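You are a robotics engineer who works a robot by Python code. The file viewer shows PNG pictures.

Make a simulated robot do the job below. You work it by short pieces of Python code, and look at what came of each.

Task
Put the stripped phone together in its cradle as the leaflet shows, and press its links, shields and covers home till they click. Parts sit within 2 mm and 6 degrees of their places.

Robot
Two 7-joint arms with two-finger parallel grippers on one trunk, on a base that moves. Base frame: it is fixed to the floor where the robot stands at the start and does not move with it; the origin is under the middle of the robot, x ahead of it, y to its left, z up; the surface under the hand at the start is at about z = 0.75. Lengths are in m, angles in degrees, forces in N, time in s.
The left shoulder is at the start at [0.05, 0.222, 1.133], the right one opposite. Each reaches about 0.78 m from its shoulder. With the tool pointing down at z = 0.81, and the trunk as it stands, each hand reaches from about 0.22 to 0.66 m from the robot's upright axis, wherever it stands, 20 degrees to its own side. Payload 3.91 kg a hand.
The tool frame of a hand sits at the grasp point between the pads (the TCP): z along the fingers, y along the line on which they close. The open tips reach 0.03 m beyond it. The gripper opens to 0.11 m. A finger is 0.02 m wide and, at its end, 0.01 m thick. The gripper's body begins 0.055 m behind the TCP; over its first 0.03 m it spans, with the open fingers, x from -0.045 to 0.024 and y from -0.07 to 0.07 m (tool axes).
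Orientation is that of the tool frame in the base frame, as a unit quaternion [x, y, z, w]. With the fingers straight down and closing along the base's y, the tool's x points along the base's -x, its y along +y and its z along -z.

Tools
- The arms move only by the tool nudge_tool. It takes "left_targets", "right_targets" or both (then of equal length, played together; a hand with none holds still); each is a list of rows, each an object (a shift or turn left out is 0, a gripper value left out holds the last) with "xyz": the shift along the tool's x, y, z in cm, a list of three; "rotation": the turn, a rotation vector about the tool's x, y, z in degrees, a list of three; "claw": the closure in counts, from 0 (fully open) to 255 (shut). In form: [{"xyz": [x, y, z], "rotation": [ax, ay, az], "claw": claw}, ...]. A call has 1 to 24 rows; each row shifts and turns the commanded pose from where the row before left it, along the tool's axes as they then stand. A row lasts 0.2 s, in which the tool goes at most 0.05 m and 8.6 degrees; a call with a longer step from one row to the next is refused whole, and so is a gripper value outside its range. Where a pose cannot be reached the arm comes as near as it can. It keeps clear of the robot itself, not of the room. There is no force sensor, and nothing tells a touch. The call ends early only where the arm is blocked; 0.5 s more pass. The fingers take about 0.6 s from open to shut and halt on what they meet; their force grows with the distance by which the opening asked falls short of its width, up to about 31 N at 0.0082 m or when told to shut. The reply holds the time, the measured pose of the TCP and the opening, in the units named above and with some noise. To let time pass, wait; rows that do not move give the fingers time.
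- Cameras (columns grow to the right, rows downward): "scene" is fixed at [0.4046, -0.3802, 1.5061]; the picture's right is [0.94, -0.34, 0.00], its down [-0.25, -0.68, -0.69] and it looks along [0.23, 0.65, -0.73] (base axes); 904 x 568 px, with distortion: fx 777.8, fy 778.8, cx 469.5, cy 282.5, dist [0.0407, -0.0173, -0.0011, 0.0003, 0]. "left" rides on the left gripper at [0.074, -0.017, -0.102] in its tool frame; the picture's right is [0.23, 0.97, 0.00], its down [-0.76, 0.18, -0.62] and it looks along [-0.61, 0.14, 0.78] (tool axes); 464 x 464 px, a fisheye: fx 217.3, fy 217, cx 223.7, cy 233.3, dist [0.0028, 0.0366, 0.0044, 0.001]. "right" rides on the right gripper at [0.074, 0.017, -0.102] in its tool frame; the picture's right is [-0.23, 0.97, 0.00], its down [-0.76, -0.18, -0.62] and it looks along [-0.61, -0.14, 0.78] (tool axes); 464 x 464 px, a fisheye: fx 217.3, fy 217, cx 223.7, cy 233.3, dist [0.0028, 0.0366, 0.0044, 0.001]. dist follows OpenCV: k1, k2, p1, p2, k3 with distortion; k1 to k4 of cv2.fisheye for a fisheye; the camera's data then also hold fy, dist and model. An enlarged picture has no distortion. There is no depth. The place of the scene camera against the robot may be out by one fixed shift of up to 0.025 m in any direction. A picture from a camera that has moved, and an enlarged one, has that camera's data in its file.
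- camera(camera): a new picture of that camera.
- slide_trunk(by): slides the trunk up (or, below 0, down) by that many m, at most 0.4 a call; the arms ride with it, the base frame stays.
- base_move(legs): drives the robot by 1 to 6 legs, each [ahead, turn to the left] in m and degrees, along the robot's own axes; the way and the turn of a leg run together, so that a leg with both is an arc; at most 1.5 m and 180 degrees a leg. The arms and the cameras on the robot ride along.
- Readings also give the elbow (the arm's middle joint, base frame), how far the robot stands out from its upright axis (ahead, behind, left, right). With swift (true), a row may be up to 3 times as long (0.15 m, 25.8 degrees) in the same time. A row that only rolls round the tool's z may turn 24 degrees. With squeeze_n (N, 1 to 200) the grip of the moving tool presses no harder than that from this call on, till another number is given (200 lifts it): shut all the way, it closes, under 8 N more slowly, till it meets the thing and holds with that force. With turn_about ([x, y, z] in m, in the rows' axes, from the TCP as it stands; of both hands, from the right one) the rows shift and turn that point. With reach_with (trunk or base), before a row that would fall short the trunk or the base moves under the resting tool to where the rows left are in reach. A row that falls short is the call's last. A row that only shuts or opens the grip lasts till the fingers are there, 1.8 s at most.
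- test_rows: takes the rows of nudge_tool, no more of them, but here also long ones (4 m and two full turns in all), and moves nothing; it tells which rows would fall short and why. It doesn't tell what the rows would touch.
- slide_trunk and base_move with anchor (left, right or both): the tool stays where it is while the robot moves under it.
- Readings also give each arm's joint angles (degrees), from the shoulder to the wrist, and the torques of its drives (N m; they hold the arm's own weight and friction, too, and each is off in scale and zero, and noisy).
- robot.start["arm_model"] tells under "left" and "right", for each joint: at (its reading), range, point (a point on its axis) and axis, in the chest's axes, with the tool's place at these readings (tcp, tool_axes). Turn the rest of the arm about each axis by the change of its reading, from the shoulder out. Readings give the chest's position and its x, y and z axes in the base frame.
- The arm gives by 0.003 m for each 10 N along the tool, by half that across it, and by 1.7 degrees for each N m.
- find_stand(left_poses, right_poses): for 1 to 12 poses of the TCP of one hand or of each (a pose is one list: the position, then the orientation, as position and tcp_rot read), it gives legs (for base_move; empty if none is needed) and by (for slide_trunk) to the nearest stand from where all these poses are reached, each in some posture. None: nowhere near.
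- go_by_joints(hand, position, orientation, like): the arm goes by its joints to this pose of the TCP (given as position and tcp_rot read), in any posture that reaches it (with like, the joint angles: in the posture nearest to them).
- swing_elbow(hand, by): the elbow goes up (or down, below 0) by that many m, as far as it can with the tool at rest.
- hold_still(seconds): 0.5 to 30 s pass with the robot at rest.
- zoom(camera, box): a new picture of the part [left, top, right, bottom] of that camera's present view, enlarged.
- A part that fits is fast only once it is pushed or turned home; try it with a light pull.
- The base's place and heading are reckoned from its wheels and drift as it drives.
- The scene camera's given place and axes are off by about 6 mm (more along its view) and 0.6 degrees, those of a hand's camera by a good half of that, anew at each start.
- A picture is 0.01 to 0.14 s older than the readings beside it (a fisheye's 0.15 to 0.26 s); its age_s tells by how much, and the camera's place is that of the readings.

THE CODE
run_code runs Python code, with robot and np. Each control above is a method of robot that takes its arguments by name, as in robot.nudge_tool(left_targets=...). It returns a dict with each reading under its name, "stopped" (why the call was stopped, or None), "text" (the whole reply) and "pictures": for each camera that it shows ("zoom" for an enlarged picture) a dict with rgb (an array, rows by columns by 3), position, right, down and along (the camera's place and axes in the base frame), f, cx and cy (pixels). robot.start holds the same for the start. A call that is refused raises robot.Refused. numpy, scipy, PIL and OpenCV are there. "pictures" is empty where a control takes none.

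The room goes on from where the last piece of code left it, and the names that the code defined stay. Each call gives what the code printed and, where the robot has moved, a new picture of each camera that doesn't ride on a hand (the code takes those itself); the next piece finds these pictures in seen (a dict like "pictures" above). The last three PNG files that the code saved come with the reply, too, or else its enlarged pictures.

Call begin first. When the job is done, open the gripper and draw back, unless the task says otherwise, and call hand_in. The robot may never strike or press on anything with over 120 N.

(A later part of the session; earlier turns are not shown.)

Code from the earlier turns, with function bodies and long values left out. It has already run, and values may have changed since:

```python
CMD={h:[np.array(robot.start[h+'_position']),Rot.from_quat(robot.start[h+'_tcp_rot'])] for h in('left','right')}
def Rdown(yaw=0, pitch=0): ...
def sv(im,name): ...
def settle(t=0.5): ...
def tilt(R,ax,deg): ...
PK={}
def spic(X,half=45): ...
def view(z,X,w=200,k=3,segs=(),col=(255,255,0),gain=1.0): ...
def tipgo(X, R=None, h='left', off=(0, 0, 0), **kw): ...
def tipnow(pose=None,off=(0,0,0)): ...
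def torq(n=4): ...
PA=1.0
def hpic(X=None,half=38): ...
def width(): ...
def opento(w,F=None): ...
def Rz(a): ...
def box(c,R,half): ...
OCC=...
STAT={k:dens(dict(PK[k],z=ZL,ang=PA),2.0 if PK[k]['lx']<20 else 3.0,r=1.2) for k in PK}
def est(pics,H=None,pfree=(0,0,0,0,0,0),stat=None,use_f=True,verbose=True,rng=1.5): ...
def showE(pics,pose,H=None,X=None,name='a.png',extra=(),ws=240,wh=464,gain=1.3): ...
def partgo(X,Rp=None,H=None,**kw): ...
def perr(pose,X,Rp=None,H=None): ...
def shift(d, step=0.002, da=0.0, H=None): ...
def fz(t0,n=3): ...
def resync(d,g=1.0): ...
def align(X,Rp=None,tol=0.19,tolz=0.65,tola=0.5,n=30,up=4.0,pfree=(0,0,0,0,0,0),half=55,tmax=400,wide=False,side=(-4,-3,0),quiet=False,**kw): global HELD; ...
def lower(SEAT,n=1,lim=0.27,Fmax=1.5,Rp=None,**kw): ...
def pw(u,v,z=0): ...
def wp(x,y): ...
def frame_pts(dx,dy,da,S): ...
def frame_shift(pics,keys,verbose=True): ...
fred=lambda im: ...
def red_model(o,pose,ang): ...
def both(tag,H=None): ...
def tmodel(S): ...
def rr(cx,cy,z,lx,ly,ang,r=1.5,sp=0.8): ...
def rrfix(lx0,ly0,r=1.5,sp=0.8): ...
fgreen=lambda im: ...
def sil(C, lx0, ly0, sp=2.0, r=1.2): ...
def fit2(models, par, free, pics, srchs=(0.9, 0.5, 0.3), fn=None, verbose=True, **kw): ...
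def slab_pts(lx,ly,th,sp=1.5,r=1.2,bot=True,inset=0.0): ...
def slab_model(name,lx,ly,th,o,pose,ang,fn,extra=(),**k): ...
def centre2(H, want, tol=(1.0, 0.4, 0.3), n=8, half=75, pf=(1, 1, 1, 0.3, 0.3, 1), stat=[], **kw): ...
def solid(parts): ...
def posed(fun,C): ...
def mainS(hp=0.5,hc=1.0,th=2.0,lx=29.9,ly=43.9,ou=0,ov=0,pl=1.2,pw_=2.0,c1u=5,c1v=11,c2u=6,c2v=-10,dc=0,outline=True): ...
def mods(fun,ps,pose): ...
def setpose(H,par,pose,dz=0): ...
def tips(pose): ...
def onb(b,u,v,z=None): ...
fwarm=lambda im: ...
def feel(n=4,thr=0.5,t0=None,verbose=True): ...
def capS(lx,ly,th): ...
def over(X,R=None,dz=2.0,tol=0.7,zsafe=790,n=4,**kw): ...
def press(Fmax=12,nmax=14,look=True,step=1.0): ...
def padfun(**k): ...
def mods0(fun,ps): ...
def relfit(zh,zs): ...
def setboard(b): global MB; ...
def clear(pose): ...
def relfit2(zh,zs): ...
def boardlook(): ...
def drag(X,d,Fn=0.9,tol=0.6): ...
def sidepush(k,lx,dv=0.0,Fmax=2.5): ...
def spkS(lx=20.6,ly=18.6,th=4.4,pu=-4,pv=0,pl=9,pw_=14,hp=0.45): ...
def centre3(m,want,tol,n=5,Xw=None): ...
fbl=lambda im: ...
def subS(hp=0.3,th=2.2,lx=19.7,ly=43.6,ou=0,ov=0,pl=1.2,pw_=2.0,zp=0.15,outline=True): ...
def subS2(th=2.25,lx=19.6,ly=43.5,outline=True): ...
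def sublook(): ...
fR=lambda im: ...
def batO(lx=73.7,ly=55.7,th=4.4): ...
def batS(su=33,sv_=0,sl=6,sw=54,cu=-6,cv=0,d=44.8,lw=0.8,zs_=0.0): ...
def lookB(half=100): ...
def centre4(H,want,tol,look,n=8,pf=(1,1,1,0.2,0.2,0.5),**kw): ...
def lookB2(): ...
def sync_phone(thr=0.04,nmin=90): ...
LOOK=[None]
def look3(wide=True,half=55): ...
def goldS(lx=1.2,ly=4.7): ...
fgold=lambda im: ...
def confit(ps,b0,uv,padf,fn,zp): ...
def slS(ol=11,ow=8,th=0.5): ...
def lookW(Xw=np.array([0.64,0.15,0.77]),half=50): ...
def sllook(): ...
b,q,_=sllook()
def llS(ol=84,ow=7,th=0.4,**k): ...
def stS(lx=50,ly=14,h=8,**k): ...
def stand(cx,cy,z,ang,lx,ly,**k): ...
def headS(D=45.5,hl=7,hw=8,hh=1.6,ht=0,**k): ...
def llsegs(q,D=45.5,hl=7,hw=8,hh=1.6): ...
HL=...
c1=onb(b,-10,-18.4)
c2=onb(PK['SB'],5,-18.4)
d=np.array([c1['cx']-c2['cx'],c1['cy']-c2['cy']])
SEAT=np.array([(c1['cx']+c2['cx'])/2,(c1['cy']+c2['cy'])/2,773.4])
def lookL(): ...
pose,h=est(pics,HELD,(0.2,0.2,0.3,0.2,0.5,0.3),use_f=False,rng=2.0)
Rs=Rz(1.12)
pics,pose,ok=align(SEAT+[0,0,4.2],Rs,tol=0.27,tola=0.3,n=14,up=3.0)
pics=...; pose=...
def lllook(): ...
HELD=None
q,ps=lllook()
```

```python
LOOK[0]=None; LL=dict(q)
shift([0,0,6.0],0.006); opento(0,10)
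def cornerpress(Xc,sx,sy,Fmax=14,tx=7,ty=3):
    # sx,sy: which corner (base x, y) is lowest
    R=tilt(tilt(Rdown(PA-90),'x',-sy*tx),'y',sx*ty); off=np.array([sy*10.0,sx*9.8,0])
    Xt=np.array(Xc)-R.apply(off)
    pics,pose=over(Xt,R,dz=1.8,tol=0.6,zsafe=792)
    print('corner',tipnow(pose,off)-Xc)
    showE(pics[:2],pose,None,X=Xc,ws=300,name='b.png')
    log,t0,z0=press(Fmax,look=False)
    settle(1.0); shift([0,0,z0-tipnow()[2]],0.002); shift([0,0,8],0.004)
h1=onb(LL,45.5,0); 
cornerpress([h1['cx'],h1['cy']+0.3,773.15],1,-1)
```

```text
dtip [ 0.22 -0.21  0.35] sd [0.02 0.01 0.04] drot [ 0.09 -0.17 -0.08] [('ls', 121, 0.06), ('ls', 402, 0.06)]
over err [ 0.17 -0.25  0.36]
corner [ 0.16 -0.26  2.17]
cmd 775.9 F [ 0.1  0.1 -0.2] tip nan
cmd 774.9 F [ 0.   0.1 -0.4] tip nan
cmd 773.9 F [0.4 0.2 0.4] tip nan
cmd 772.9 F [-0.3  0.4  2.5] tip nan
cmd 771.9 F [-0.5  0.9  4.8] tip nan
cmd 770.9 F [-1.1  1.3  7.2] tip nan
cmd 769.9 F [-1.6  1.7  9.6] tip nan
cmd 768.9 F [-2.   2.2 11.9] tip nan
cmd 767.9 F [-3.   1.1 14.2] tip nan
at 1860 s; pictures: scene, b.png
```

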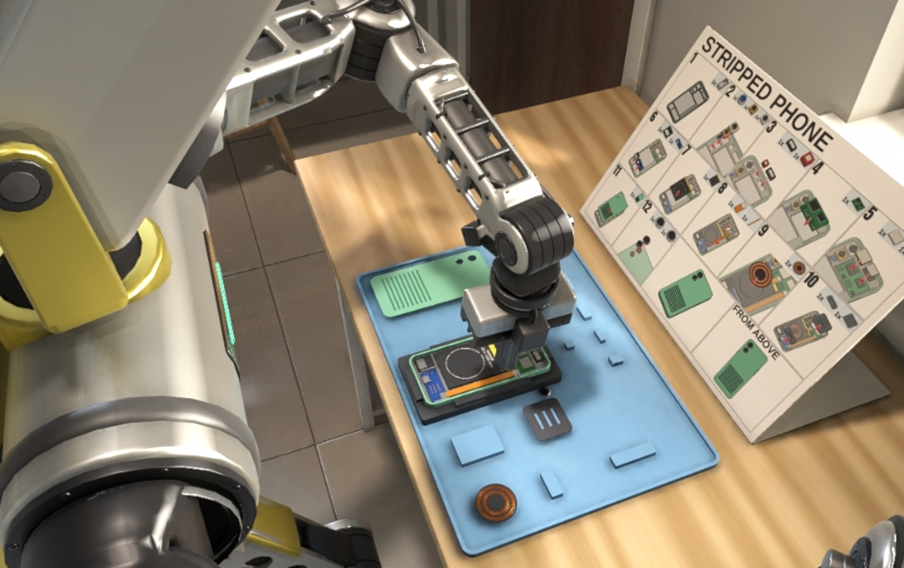

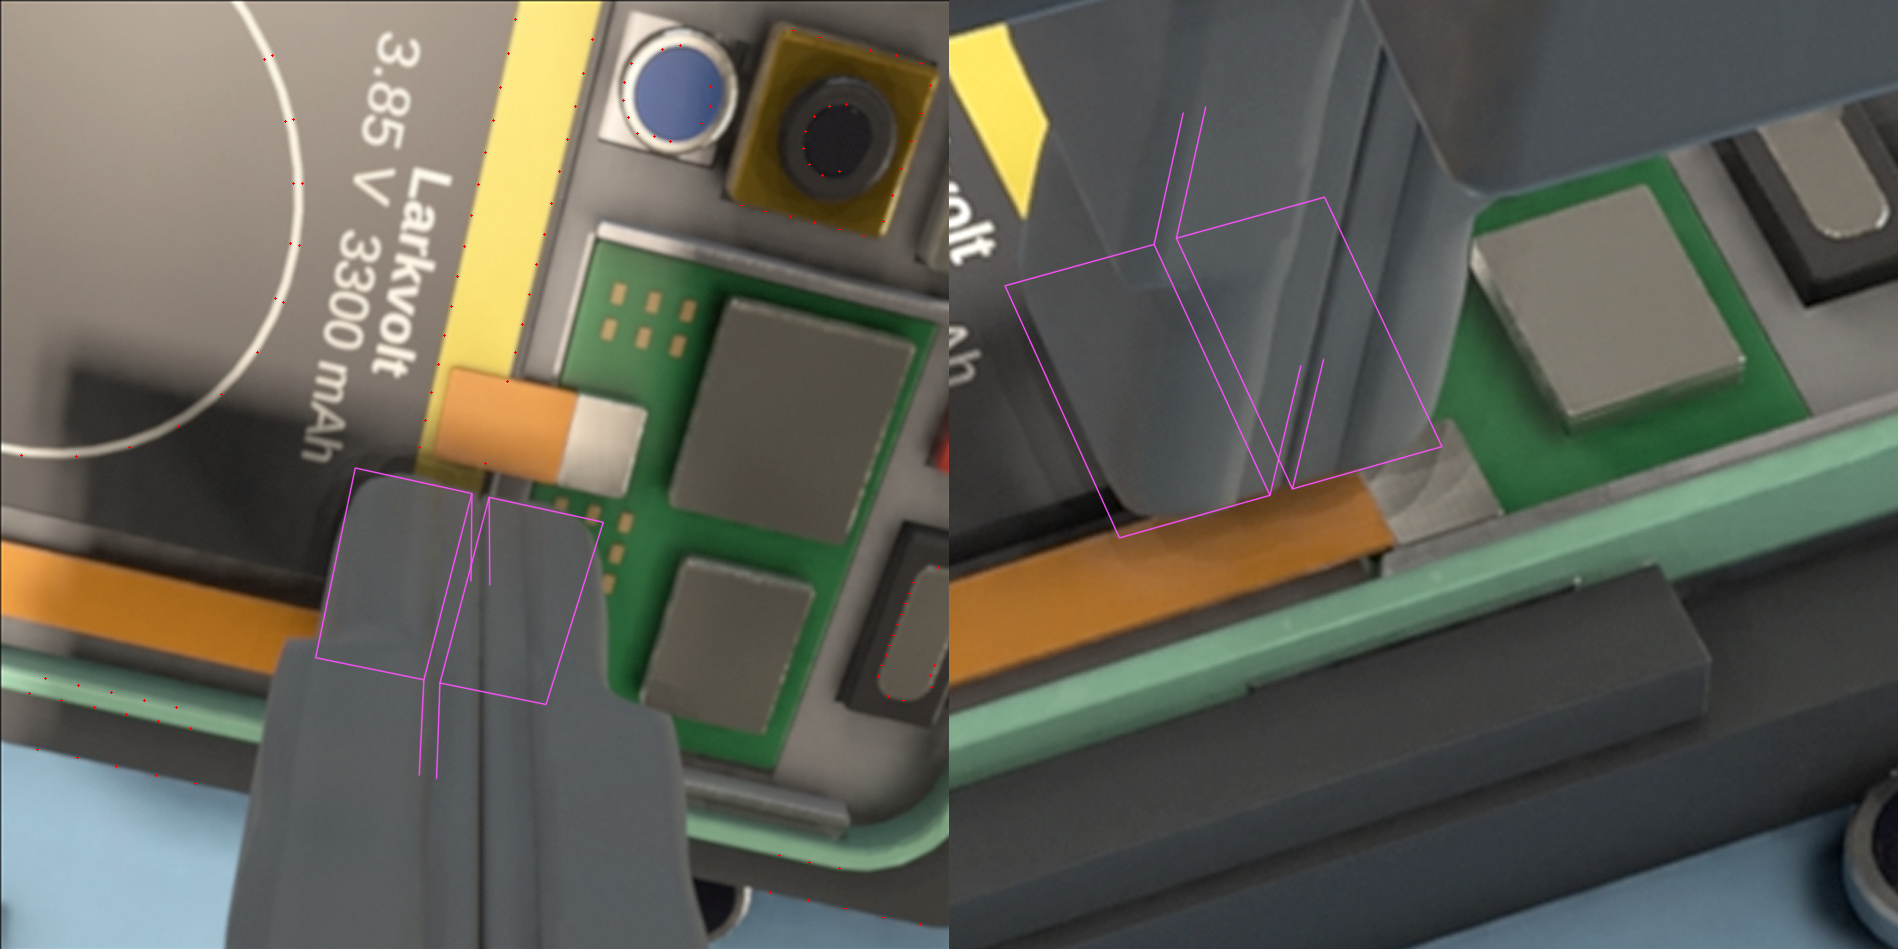

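```python
def lllook2(d=(0,-22,24)):
    tipgo(np.r_[tipnow()[:2],797],step=0.006); tipgo(SEAT+[0,12,24],Rdown(-89)); opento(104,10); settle()
    return lllook()
h2=onb(LL,-45.5,0)
cornerpress([h2['cx']-1.5,h2['cy']+0.3,773.15],-1,-1)
q,ps=lllook2()
```

```text
dtip [-0.26  0.2   0.54] sd [0.02 0.02 0.07] drot [-0.04 -0.07 -0.13] [('ls', 106, 0.11), ('ls', 397, 0.11)]
over err [-0.27  0.17  0.49]
corner [-0.28  0.18  2.29]
cmd 776.1 F [-0.   0.   0.1] tip nan
cmd 775.1 F [ 0.1  0.1 -0. ] tip nan
cmd 774.0 F [0.1 0.1 1.3] tip nan
cmd 773.0 F [-0.2  0.9  5.2] tip nan
cmd 772.0 F [-0.7  1.5  8.2] tip nan
cmd 771.0 F [-0.7  1.4  8.2] tip nan
cmd 770.0 F [-1.1  2.  10.6] tip nan
cmd 769.0 F [-1.3  2.5 13.5] tip nan
cmd 768.0 F [-1.5  3.  16.1] tip nan
  dtip [0.7  0.24 0.5 ] sd [0.03 0.02 0.04] drot [ 0.04  0.06 -0.04] [('ls', 342, 0.07), ('ls', 247, 0.07)]
{'cx': 587.58, 'cy': 122.67, 'z': 773.26, 'ang': 1.01, 'sx': 0.02, 'sy': -1.93} n [80, 92, 92] med 0.031
  ends z [773.24 773.27] off [-0.09 -0.48 -0.14]
at 1886 s; pictures: scene, b.png, a.png
```

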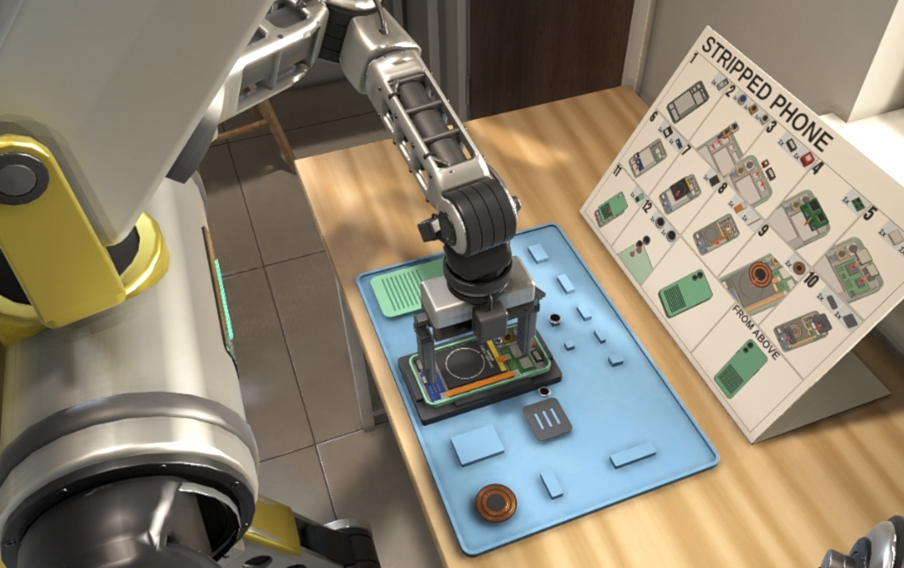

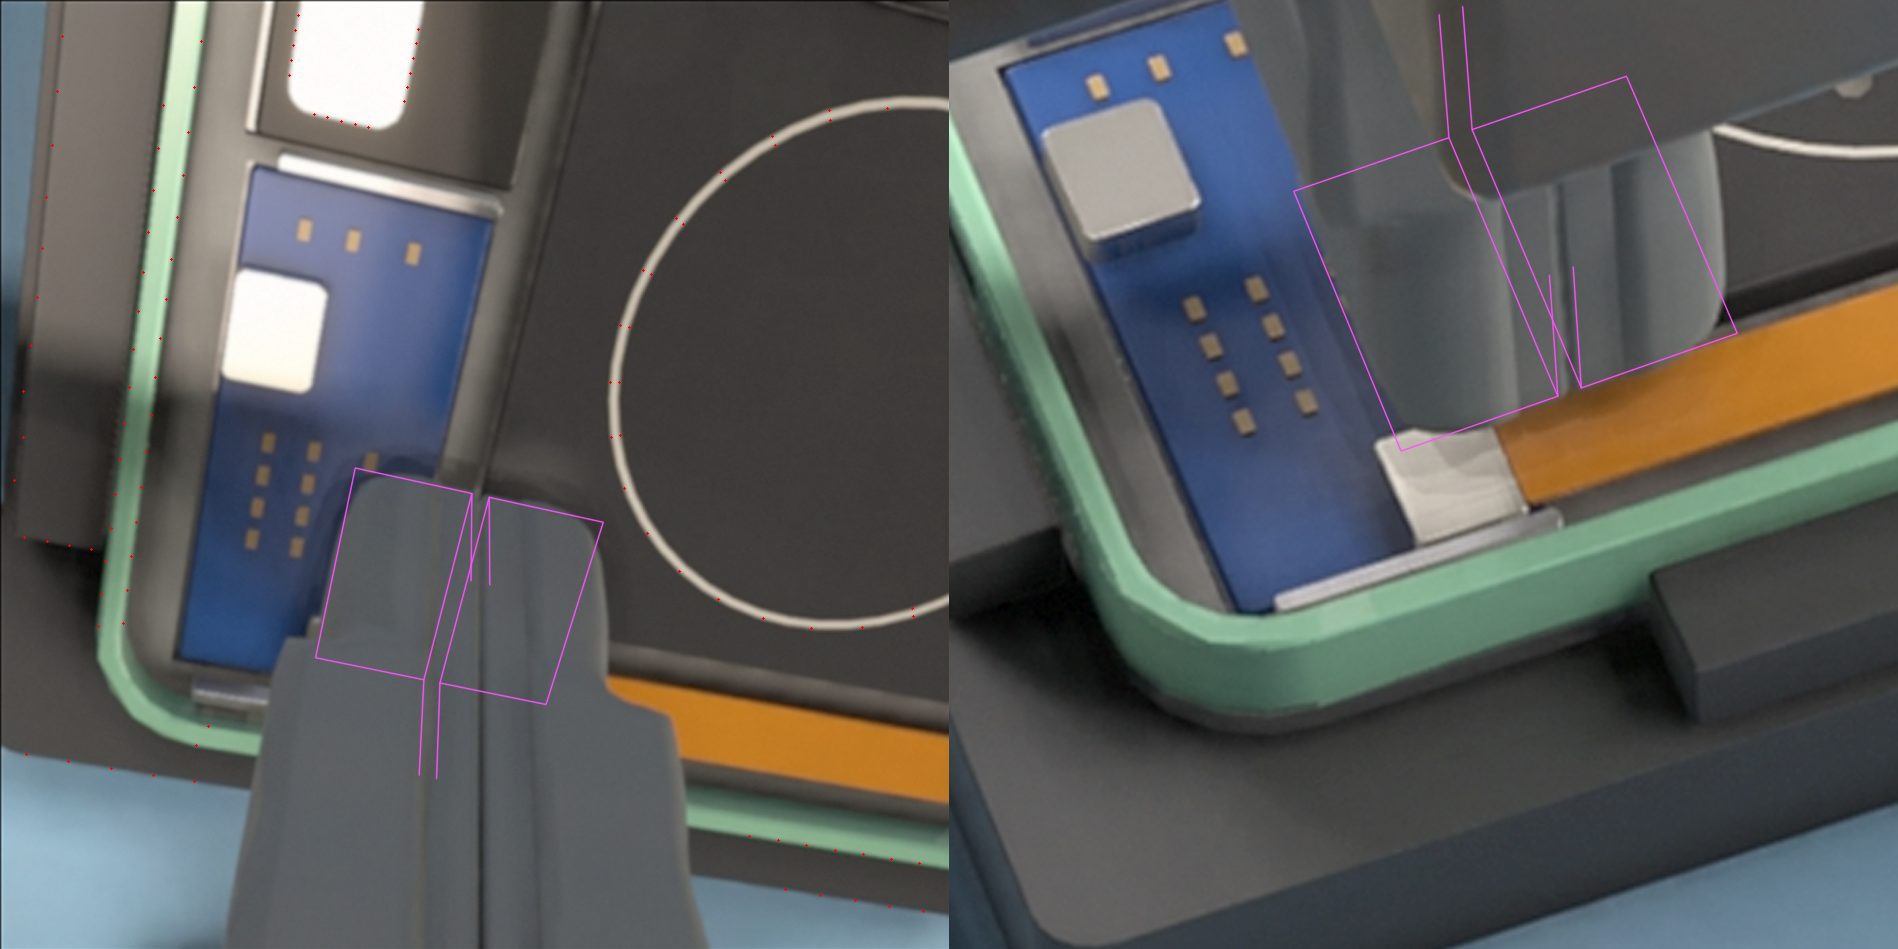

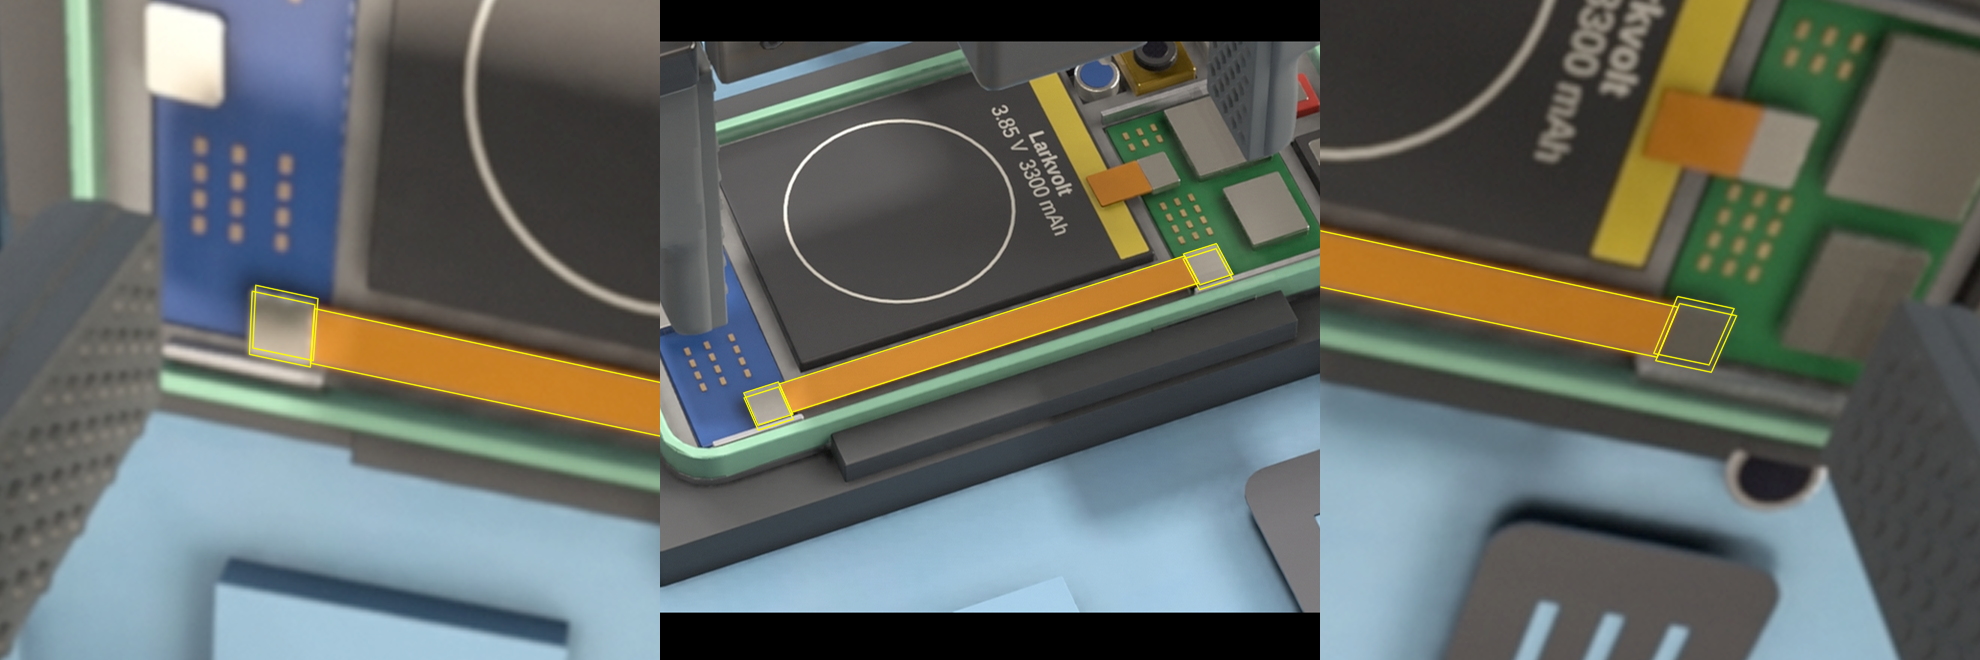

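```python
LL=dict(q)
opento(0,10)
R=tilt(Rdown(PA-90),'x',7); off=np.array([-10.0,0,0]); Xc=np.array([LL['cx'],LL['cy']-0.5,773.2])
pics,pose=over(Xc-R.apply(off),R,dz=1.8,tol=0.7,zsafe=792)
F,t0=feel(5,thr=2.0)
for i in range(3):
    shift([0,1.0,0]); F=fz(t0,3); print('drag F',F.round(1))
    if F[1]<-2: break
shift([0,0,4.0],0.003)
q,ps=lllook2()
```

```text
dtip [-0.29 -0.22 -0.4 ] sd [0.02 0.02 0.04] drot [-0.03 -0.2  -0.1 ] [('ls', 82, 0.11), ('ls', 426, 0.09)]
over err [-0.3  -0.25 -0.35]
F [-0.1  0.1  0.3] cmd z 774.94
F [-0.1  0.5  2.6] cmd z 773.93
drag F [ 0.9 -1.5  2.7]
drag F [-0.5 -1.4  5.1]
drag F [ 0.4 -2.2  3.1]
  dtip [ 0.37 -0.23 -0.41] sd [0.03 0.02 0.04] drot [ 0.44 -0.25  0.12] [('ls', 359, 0.06), ('ls', 251, 0.07)]
{'cx': 587.46, 'cy': 123.07, 'z': 773.43, 'ang': 0.97, 'sx': -0.04, 'sy': -1.68} n [80, 92, 89] med 0.026
  ends z [773.46 773.4 ] off [-0.21 -0.07  0.03]
at 1915 s; pictures: scene, a.png
```

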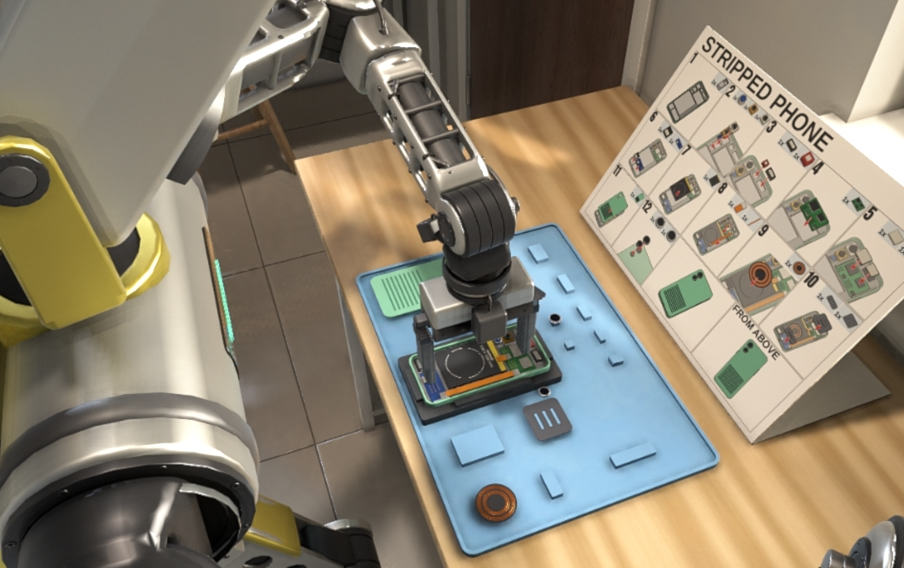

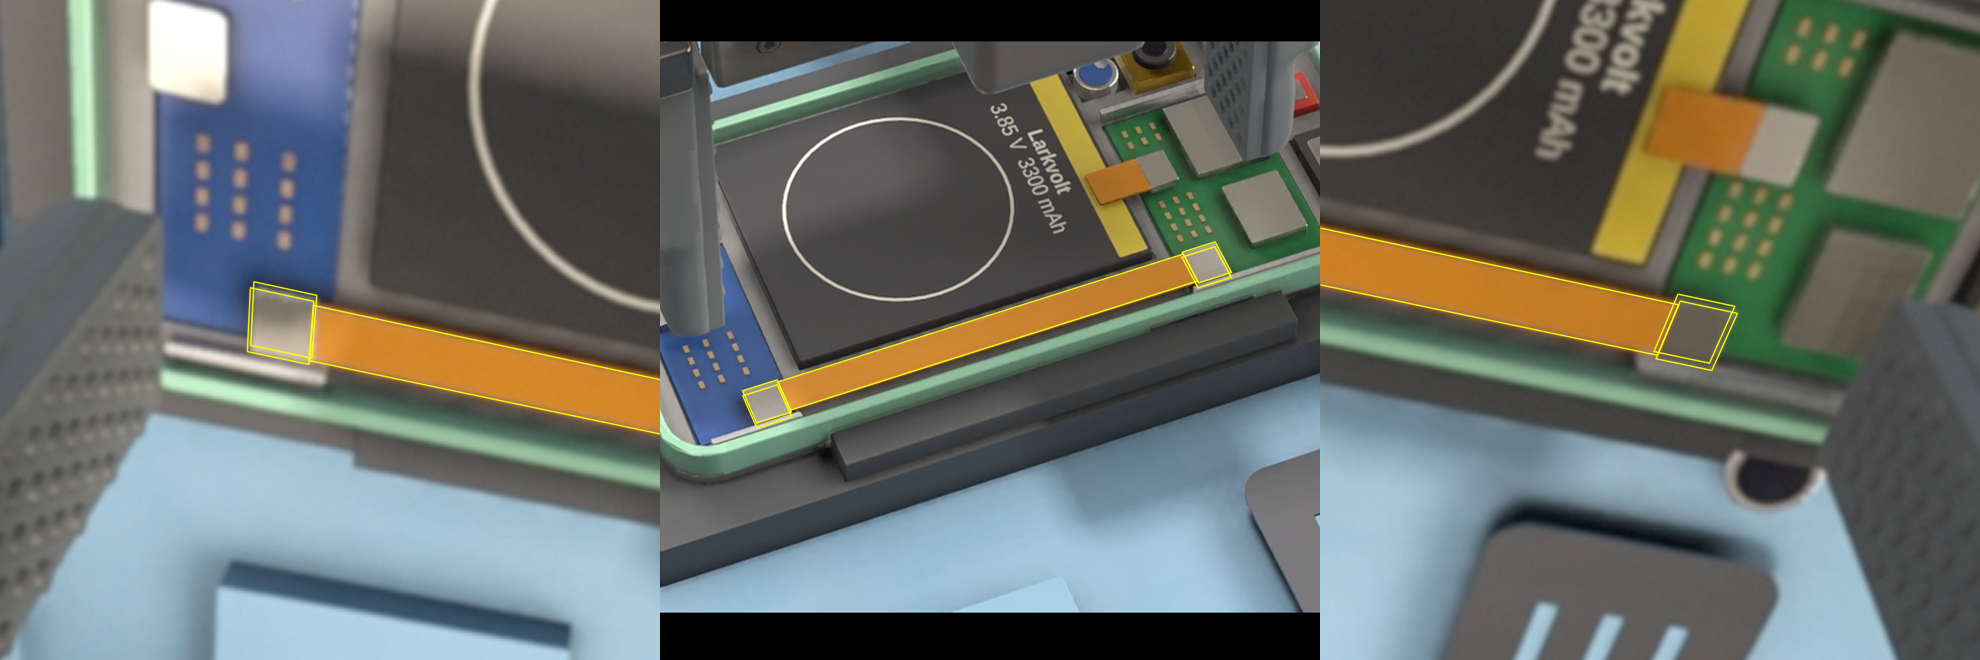

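```python
LL=dict(q); w=width()
R=tilt(Rdown(PA-90),'y',-5); off=np.array([0,-w/2,0]); U=Rz(PA).apply([1,0,0])
e=onb(LL,-49-1.8,7.0); Xc=np.array([e['cx'],e['cy'],772.1])
Xt=Xc-R.apply(off)
LOOK[0]=lookL
pics,pose=over(Xt,R,dz=3.0,tol=0.6,zsafe=797)
t0,_=torq(4)
for i in range(3):
    shift([0,0,-1.0]); F=fz(t0,2); print('down',F.round(1))
    if F[2]>0.8: shift([0,0,1.0]); break
for i in range(4):
    shift(U*1.0); F=fz(t0,3); pics=look3(True); pose,_=est(pics,None,use_f=False,verbose=False); print('push',F.round(1),'pad',(tipnow(pose,off)-Xc).round(2))
    if np.linalg.norm(F)>2.5: break
showE(pics[1:],pose,None,X=Xc,name='b.png',ws=300)
shift(-U*2.0); shift([0,0,5.0],0.003); LOOK[0]=None
q,ps=lllook2()
```

```text
dtip [-0.19  0.07 -0.48] sd [0.02 0.01 0.03] drot [ 0.17 -0.15 -0.01] [('ls', 368, 0.07), ('ls', 264, 0.08)]
over err [-0.2   0.12 -0.47]
down [-0.  -0.1  0.1]
down [0.1 0.  0.2]
down [0.3 0.3 0.5]
push [ 0.1 -0.2  0.1] pad [ 0.61 -0.25 -0.51]
push [ 0.  -0.   0.1] pad [ 1.51 -0.58 -0.4 ]
push [-2.   0.  -0.3] pad [ 2.16 -0.66 -0.38]
push [-3.2 -0.3 -0.7] pad [ 2.32 -0.2  -0.47]
  dtip [-0.09 -0.24  0.07] sd [0.03 0.02 0.04] drot [ 0.16 -0.08 -0.05] [('ls', 362, 0.06), ('ls', 270, 0.08)]
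{'cx': 587.57, 'cy': 123.04, 'z': 773.38, 'ang': 1.02, 'sx': -0.02, 'sy': -1.56} n [80, 92, 92] med 0.024
  ends z [773.39 773.37] off [-0.1  -0.1  -0.02]
at 1938 s; pictures: scene, b.png, a.png
```

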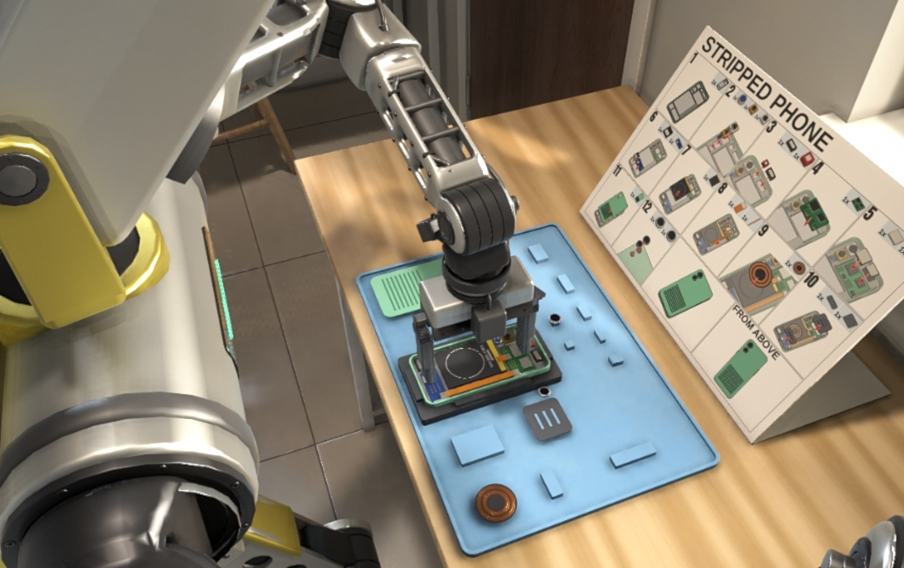

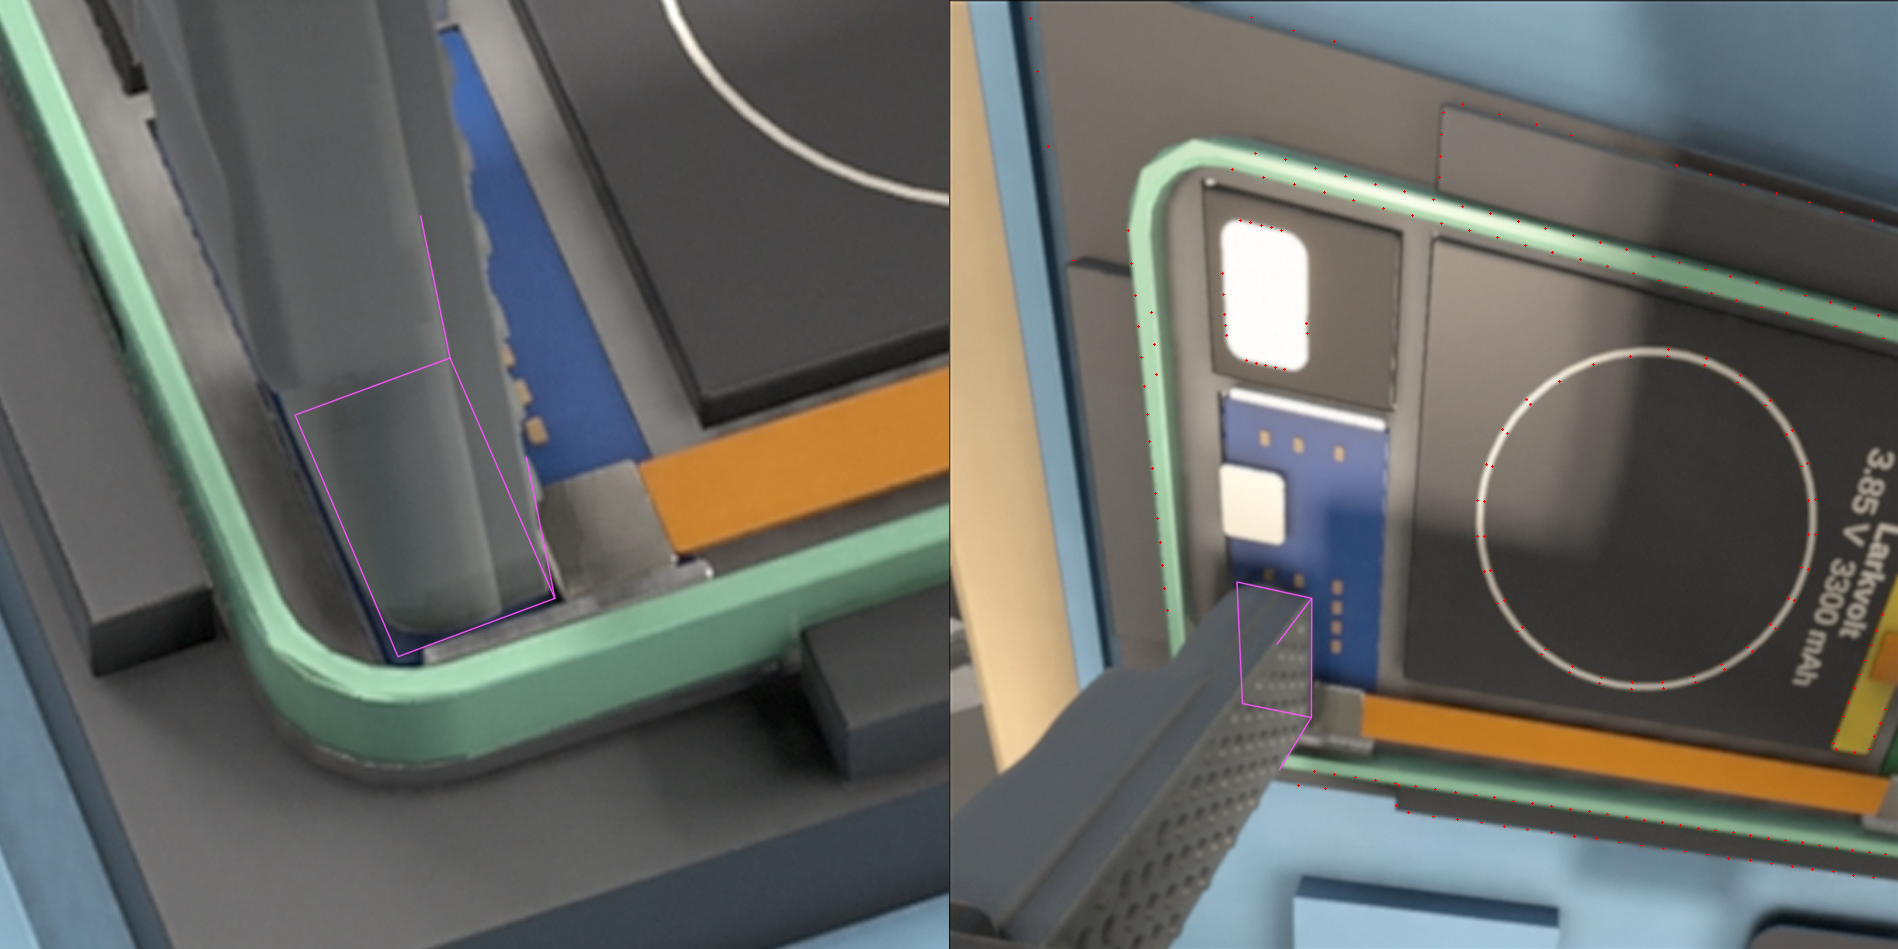

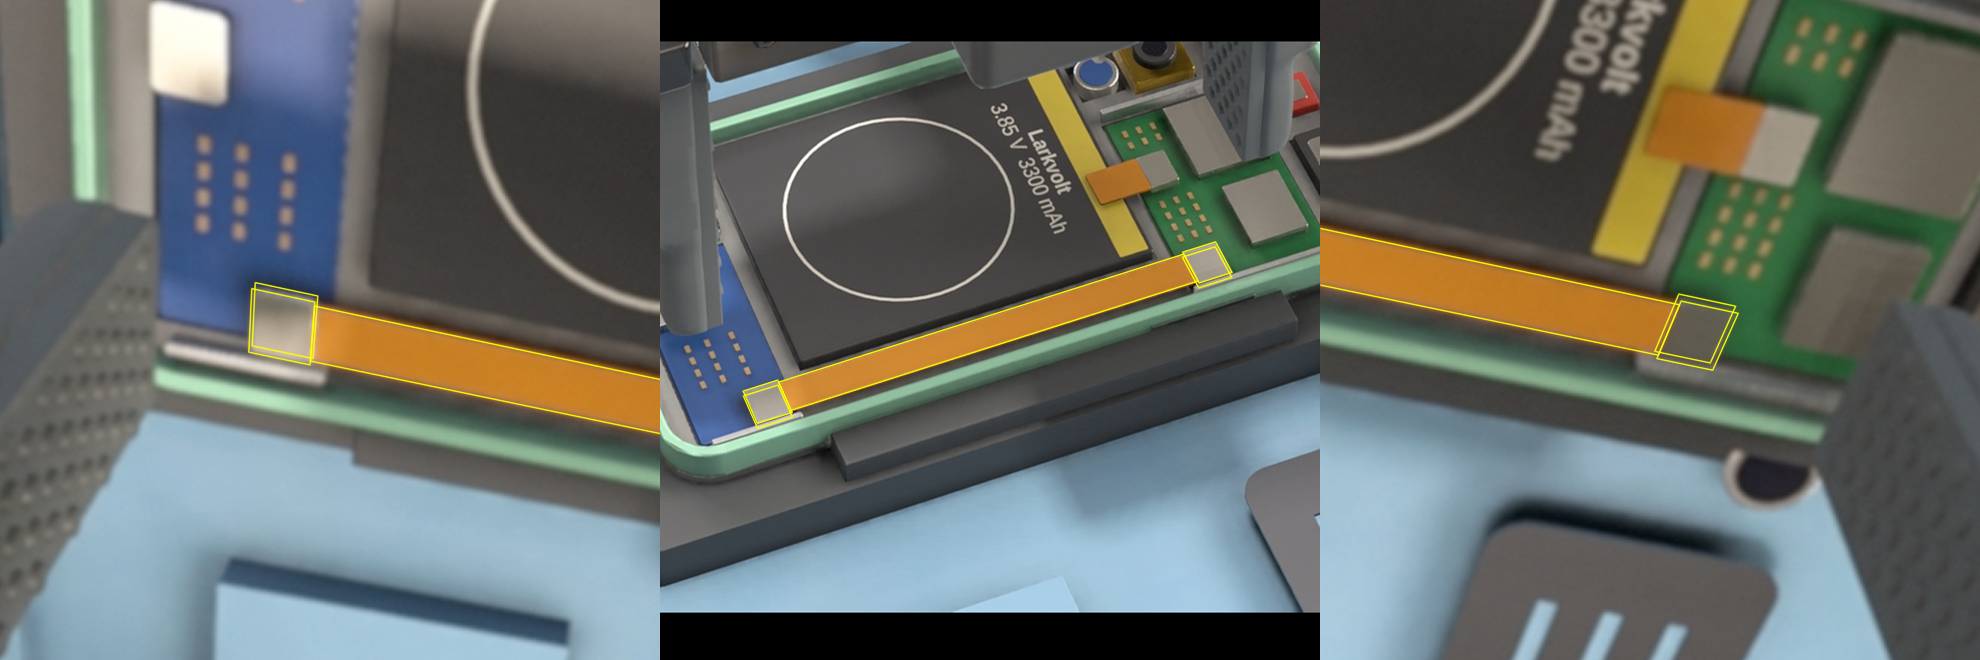

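```python
LL=dict(q); OCC['ll']=box([LL['cx'],LL['cy'],772.9],Rz(LL['ang']),[49,3.5,0.35])
opento(0,10)
def edgepush(Xc,D,R,off,Fmax=2.5,n=4):
    pics,pose=over(np.array(Xc)-R.apply(off),R,dz=3.0,tol=0.6,zsafe=797)
    t0,_=torq(4)
    for i in range(3):
        shift([0,0,-1.0]); F=fz(t0,2); print('down',F.round(1))
        if F[2]>0.8: shift([0,0,1.0]); break
    for i in range(n):
        shift(D*1.0); F=fz(t0,3); pics=look3(True); pose,_=est(pics,None,use_f=False,verbose=False); print('push',F.round(1),'edge',(tipnow(pose,off)-Xc).round(2))
        if np.linalg.norm(F)>Fmax: break
    showE(pics[:2],pose,None,X=Xc,name='b.png',ws=300)
    shift(-D*2.0); shift([0,0,5.0],0.003)
e=onb(b,-8.7,2-1.5)
edgepush([e['cx'],e['cy'],772.5],Rz(PA).apply([0,1,0]),tilt(Rdown(PA-90),'x',-14),np.array([10.0,0,0]))
b,q,_=sllook()
```

```text
dtip [-0.44 -0.23 -0.11] sd [0.02 0.03 0.04] drot [ 0.29 -0.15 -0.23] [('ls', 152, 0.06), ('ls', 328, 0.07)]
over err [-0.45 -0.22 -0.09]
down [0.  0.1 0.1]
down [ 0.1  0.1 -0.1]
down [0.2 0.2 0. ]
push [ 0.1  0.  -0.1] edge [-0.2   0.67  0.08]
push [ 0.2 -2.5  1.2] edge [-0.77  1.12  0.26]
  dtip [0.31 0.18 0.34] sd [0.03 0.05 0.08] drot [ 0.25  0.   -0.2 ] [('ls', 113, 0.07), ('ls', 397, 0.1)]
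{'cx': 642.73, 'cy': 142.66, 'z': 771.42, 'ang': 1.12} n [89, 90] med 0.025
{'cx': 626.88, 'cy': 148.06, 'z': 774.17, 'ang': 2.25, 'sx': -1.51, 'sy': -0.98} n [41, 42] med 0.047
  rel [-15.75   5.71   3.2 ] 1.13
at 1963 s; pictures: scene, b.png, a.png
```

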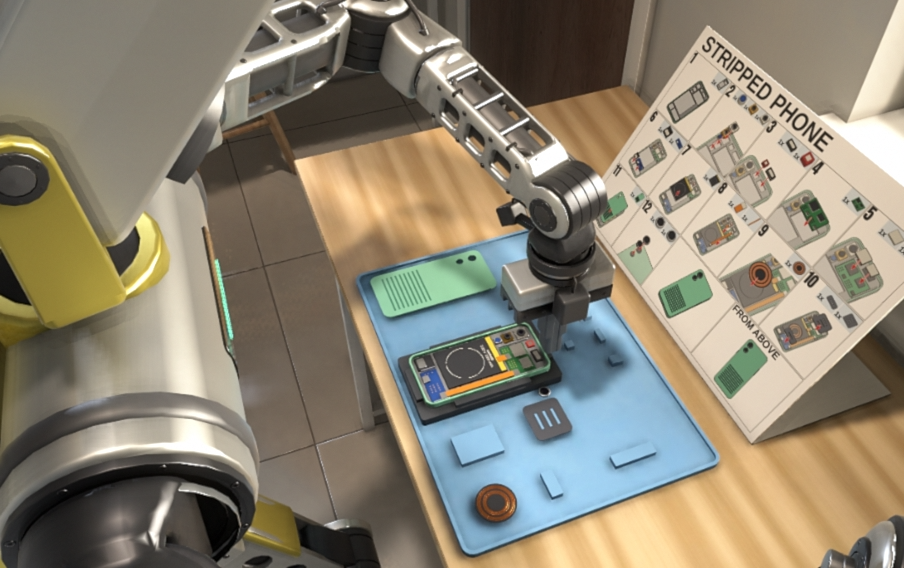

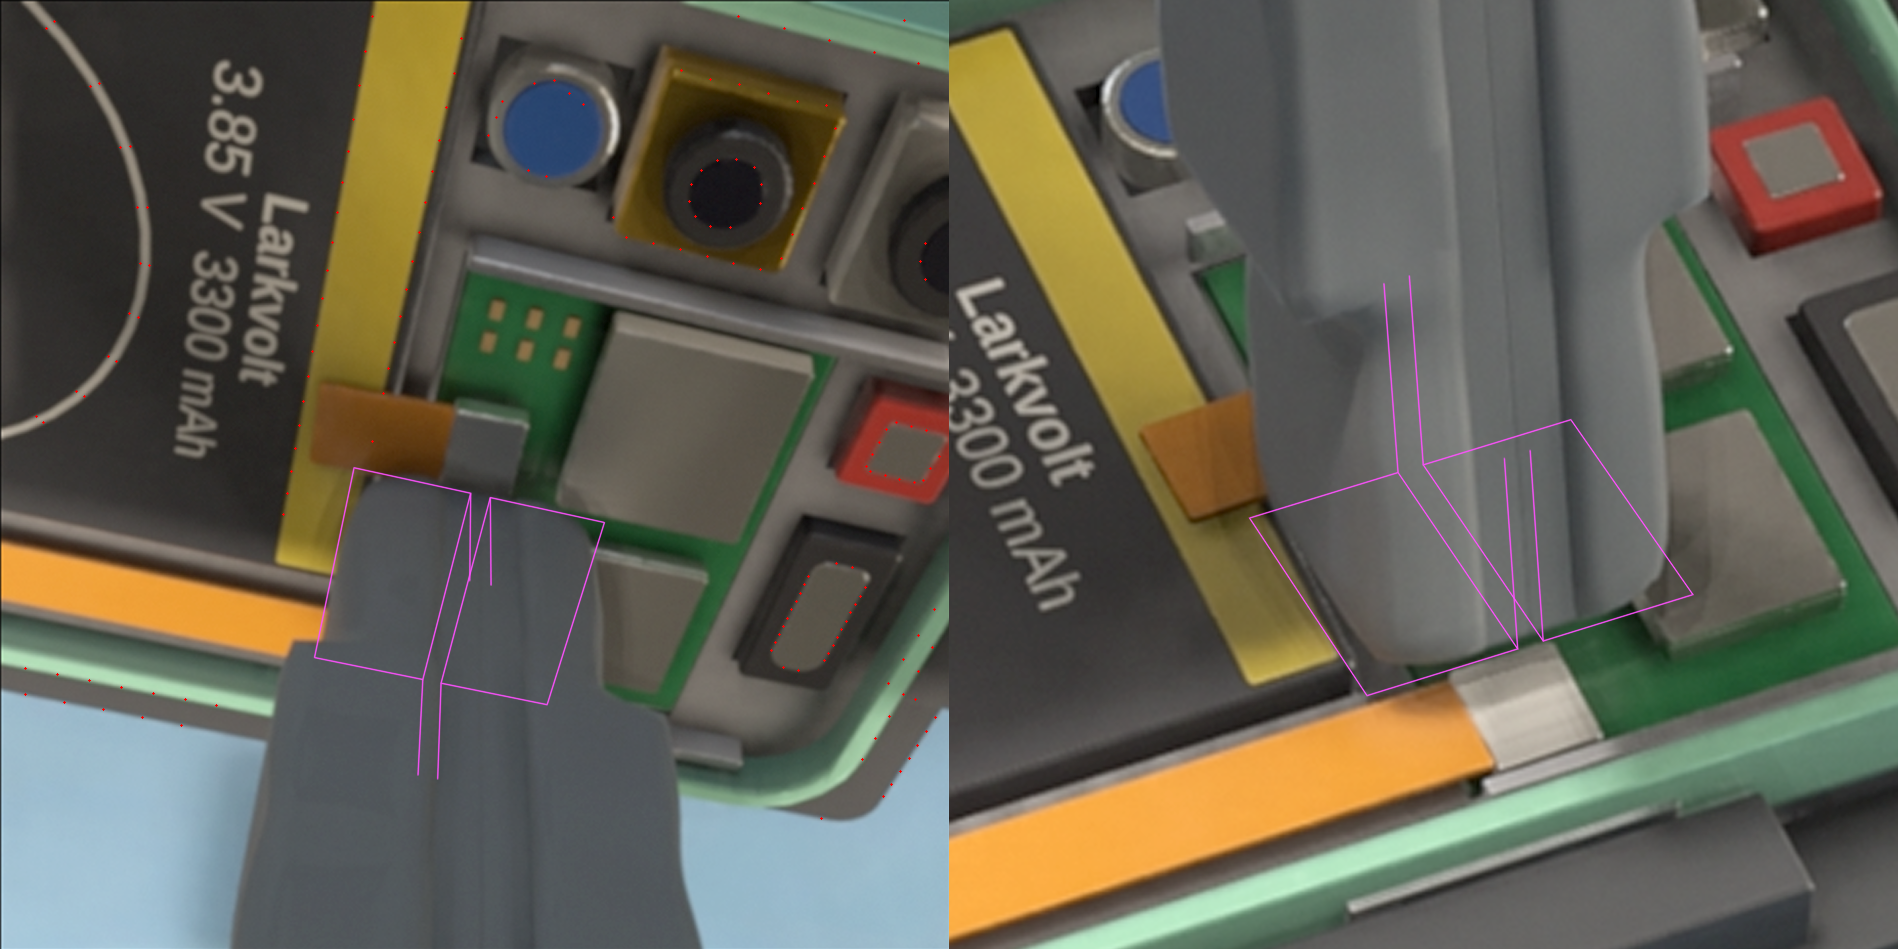

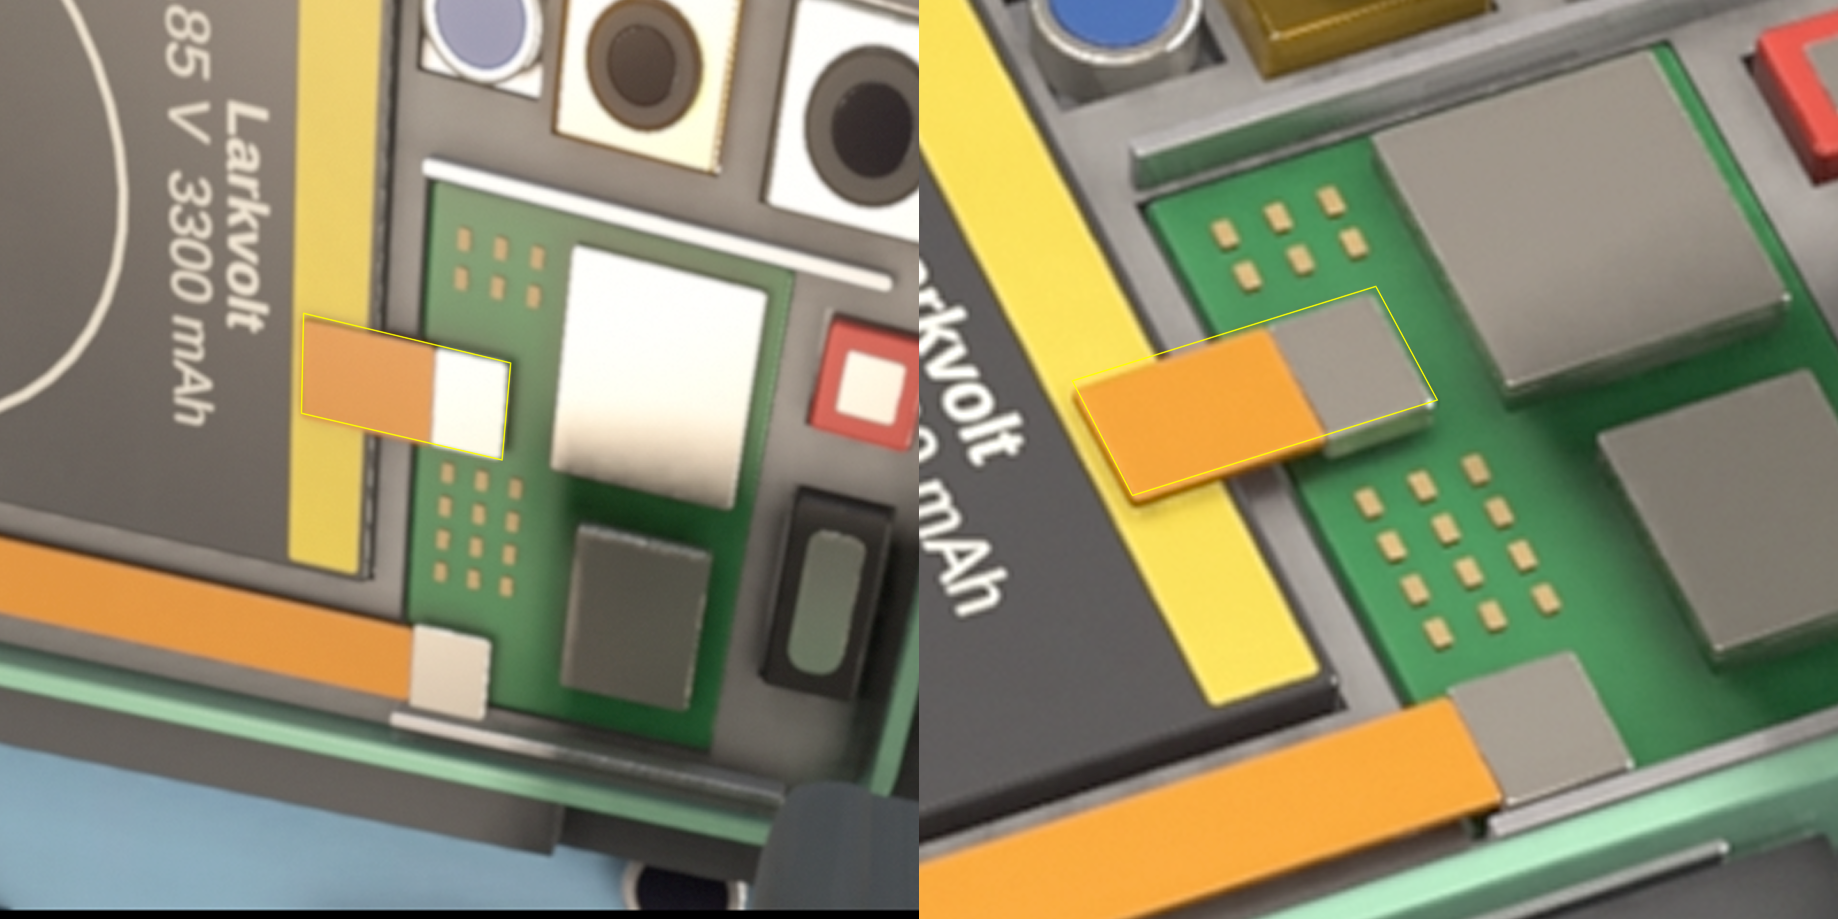

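```python
sync_phone()
b,o,_=boardlook(); print(o)
e=onb(b,6+5+1.5,-9.0)
edgepush([e['cx'],e['cy'],772.3],Rz(PA).apply([-1,0,0]),tilt(Rdown(PA),'y',-15),np.array([10.0,0,0]))
tipgo(np.r_[tipnow()[:2],800],step=0.006)
b,o,_=boardlook(); print(o)
```

```text
{'dx': 0.05, 'dy': 0.35, 'da': 0.03} n 190 med 0.007
  dtip [-0.01  0.53 -0.63] sd [0.03 0.04 0.09] drot [ 0.03  0.16 -0.26] [('ls', 131, 0.06), ('ls', 375, 0.09)]
{'cx': 642.74, 'cy': 142.77, 'z': 771.31, 'ang': 1.06} n [108, 108] med 0.039
{'cx': 647.49, 'cy': 153.58, 'z': 773.54, 'ang': 1.28} n [44, 56] med 0.035
  rel c1 [ 4.95 10.72  2.23] 0.22
{'cx': 648.85, 'cy': 133.07, 'z': 773.05, 'ang': 1.39} n [56, 56] med 0.084
  rel c2 [ 5.92 -9.81  1.75] 0.32
[{'cx': np.float64(647.4925133147334), 'cy': np.float64(153.57655297150944), 'z': np.float64(773.5392519914043), 'ang': np.float64(1.2817885536486107), 'sx': 0, 'sy': 0, 'lx': 15.85, 'ly': 17.85, 'th': 2.25}, {'cx': np.float64(648.8482001407772), 'cy': np.float64(133.06849490348276), 'z': np.float64(773.0541011121212), 'ang': np.float64(1.3853347603612778), 'sx': 0, 'sy': 0, 'lx': 11.85, 'ly': 14.85, 'th': 2.25}]
  dtip [-0.37  0.06  0.43] sd [0.04 0.03 0.06] drot [ 0.04 -0.16 -0.04] [('ls', 106, 0.08), ('ls', 258, 0.1)]
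over err [-0.34  0.07  0.44]
down [ 0.1  0.1 -0.2]
down [ 0.1  0.2 -0.1]
down [ 0.1  0.1 -0.3]
push [0.  0.1 0. ] edge [-1.29  0.32  0.54]
push [1.9 0.1 0.8] edge [-1.53 -0.17  0.64]
push [2.8 0.  0.8] edge [-2.38  0.14  0.88]
  dtip [ 0.2   0.11 -0.36] sd [0.03 0.04 0.09] drot [ 0.1  -0.01 -0.09] [('ls', 131, 0.04), ('ls', 367, 0.1)]
{'cx': 642.89, 'cy': 142.74, 'z': 770.88, 'ang': -0.1} n [25, 14] med 0.094
{'cx': 647.61, 'cy': 153.96, 'z': 772.94, 'ang': 1.12} n [40, 56] med 0.039
  rel c1 [ 4.7  11.22  2.06] 1.22
{'cx': 648.93, 'cy': 133.1, 'z': 772.84, 'ang': 1.22} n [37, 49] med 0.061
  rel c2 [ 6.06 -9.63  1.96] 1.32
[{'cx': np.float64(647.6076292536571), 'cy': np.float64(153.95645596194197), 'z': np.float64(772.9409078569275), 'ang': np.float64(1.121898430412122), 'sx': 0, 'sy': 0, 'lx': 15.85, 'ly': 17.85, 'th': 2.25}, {'cx': np.float64(648.9306466712789), 'cy': np.float64(133.09950371523178), 'z': np.float64(772.8378609836838), 'ang': np.float64(1.2197846079346155), 'sx': 0, 'sy': 0, 'lx': 11.85, 'ly': 14.85, 'th': 2.25}]
at 1988 s; pictures: scene, b.png, a.png
```

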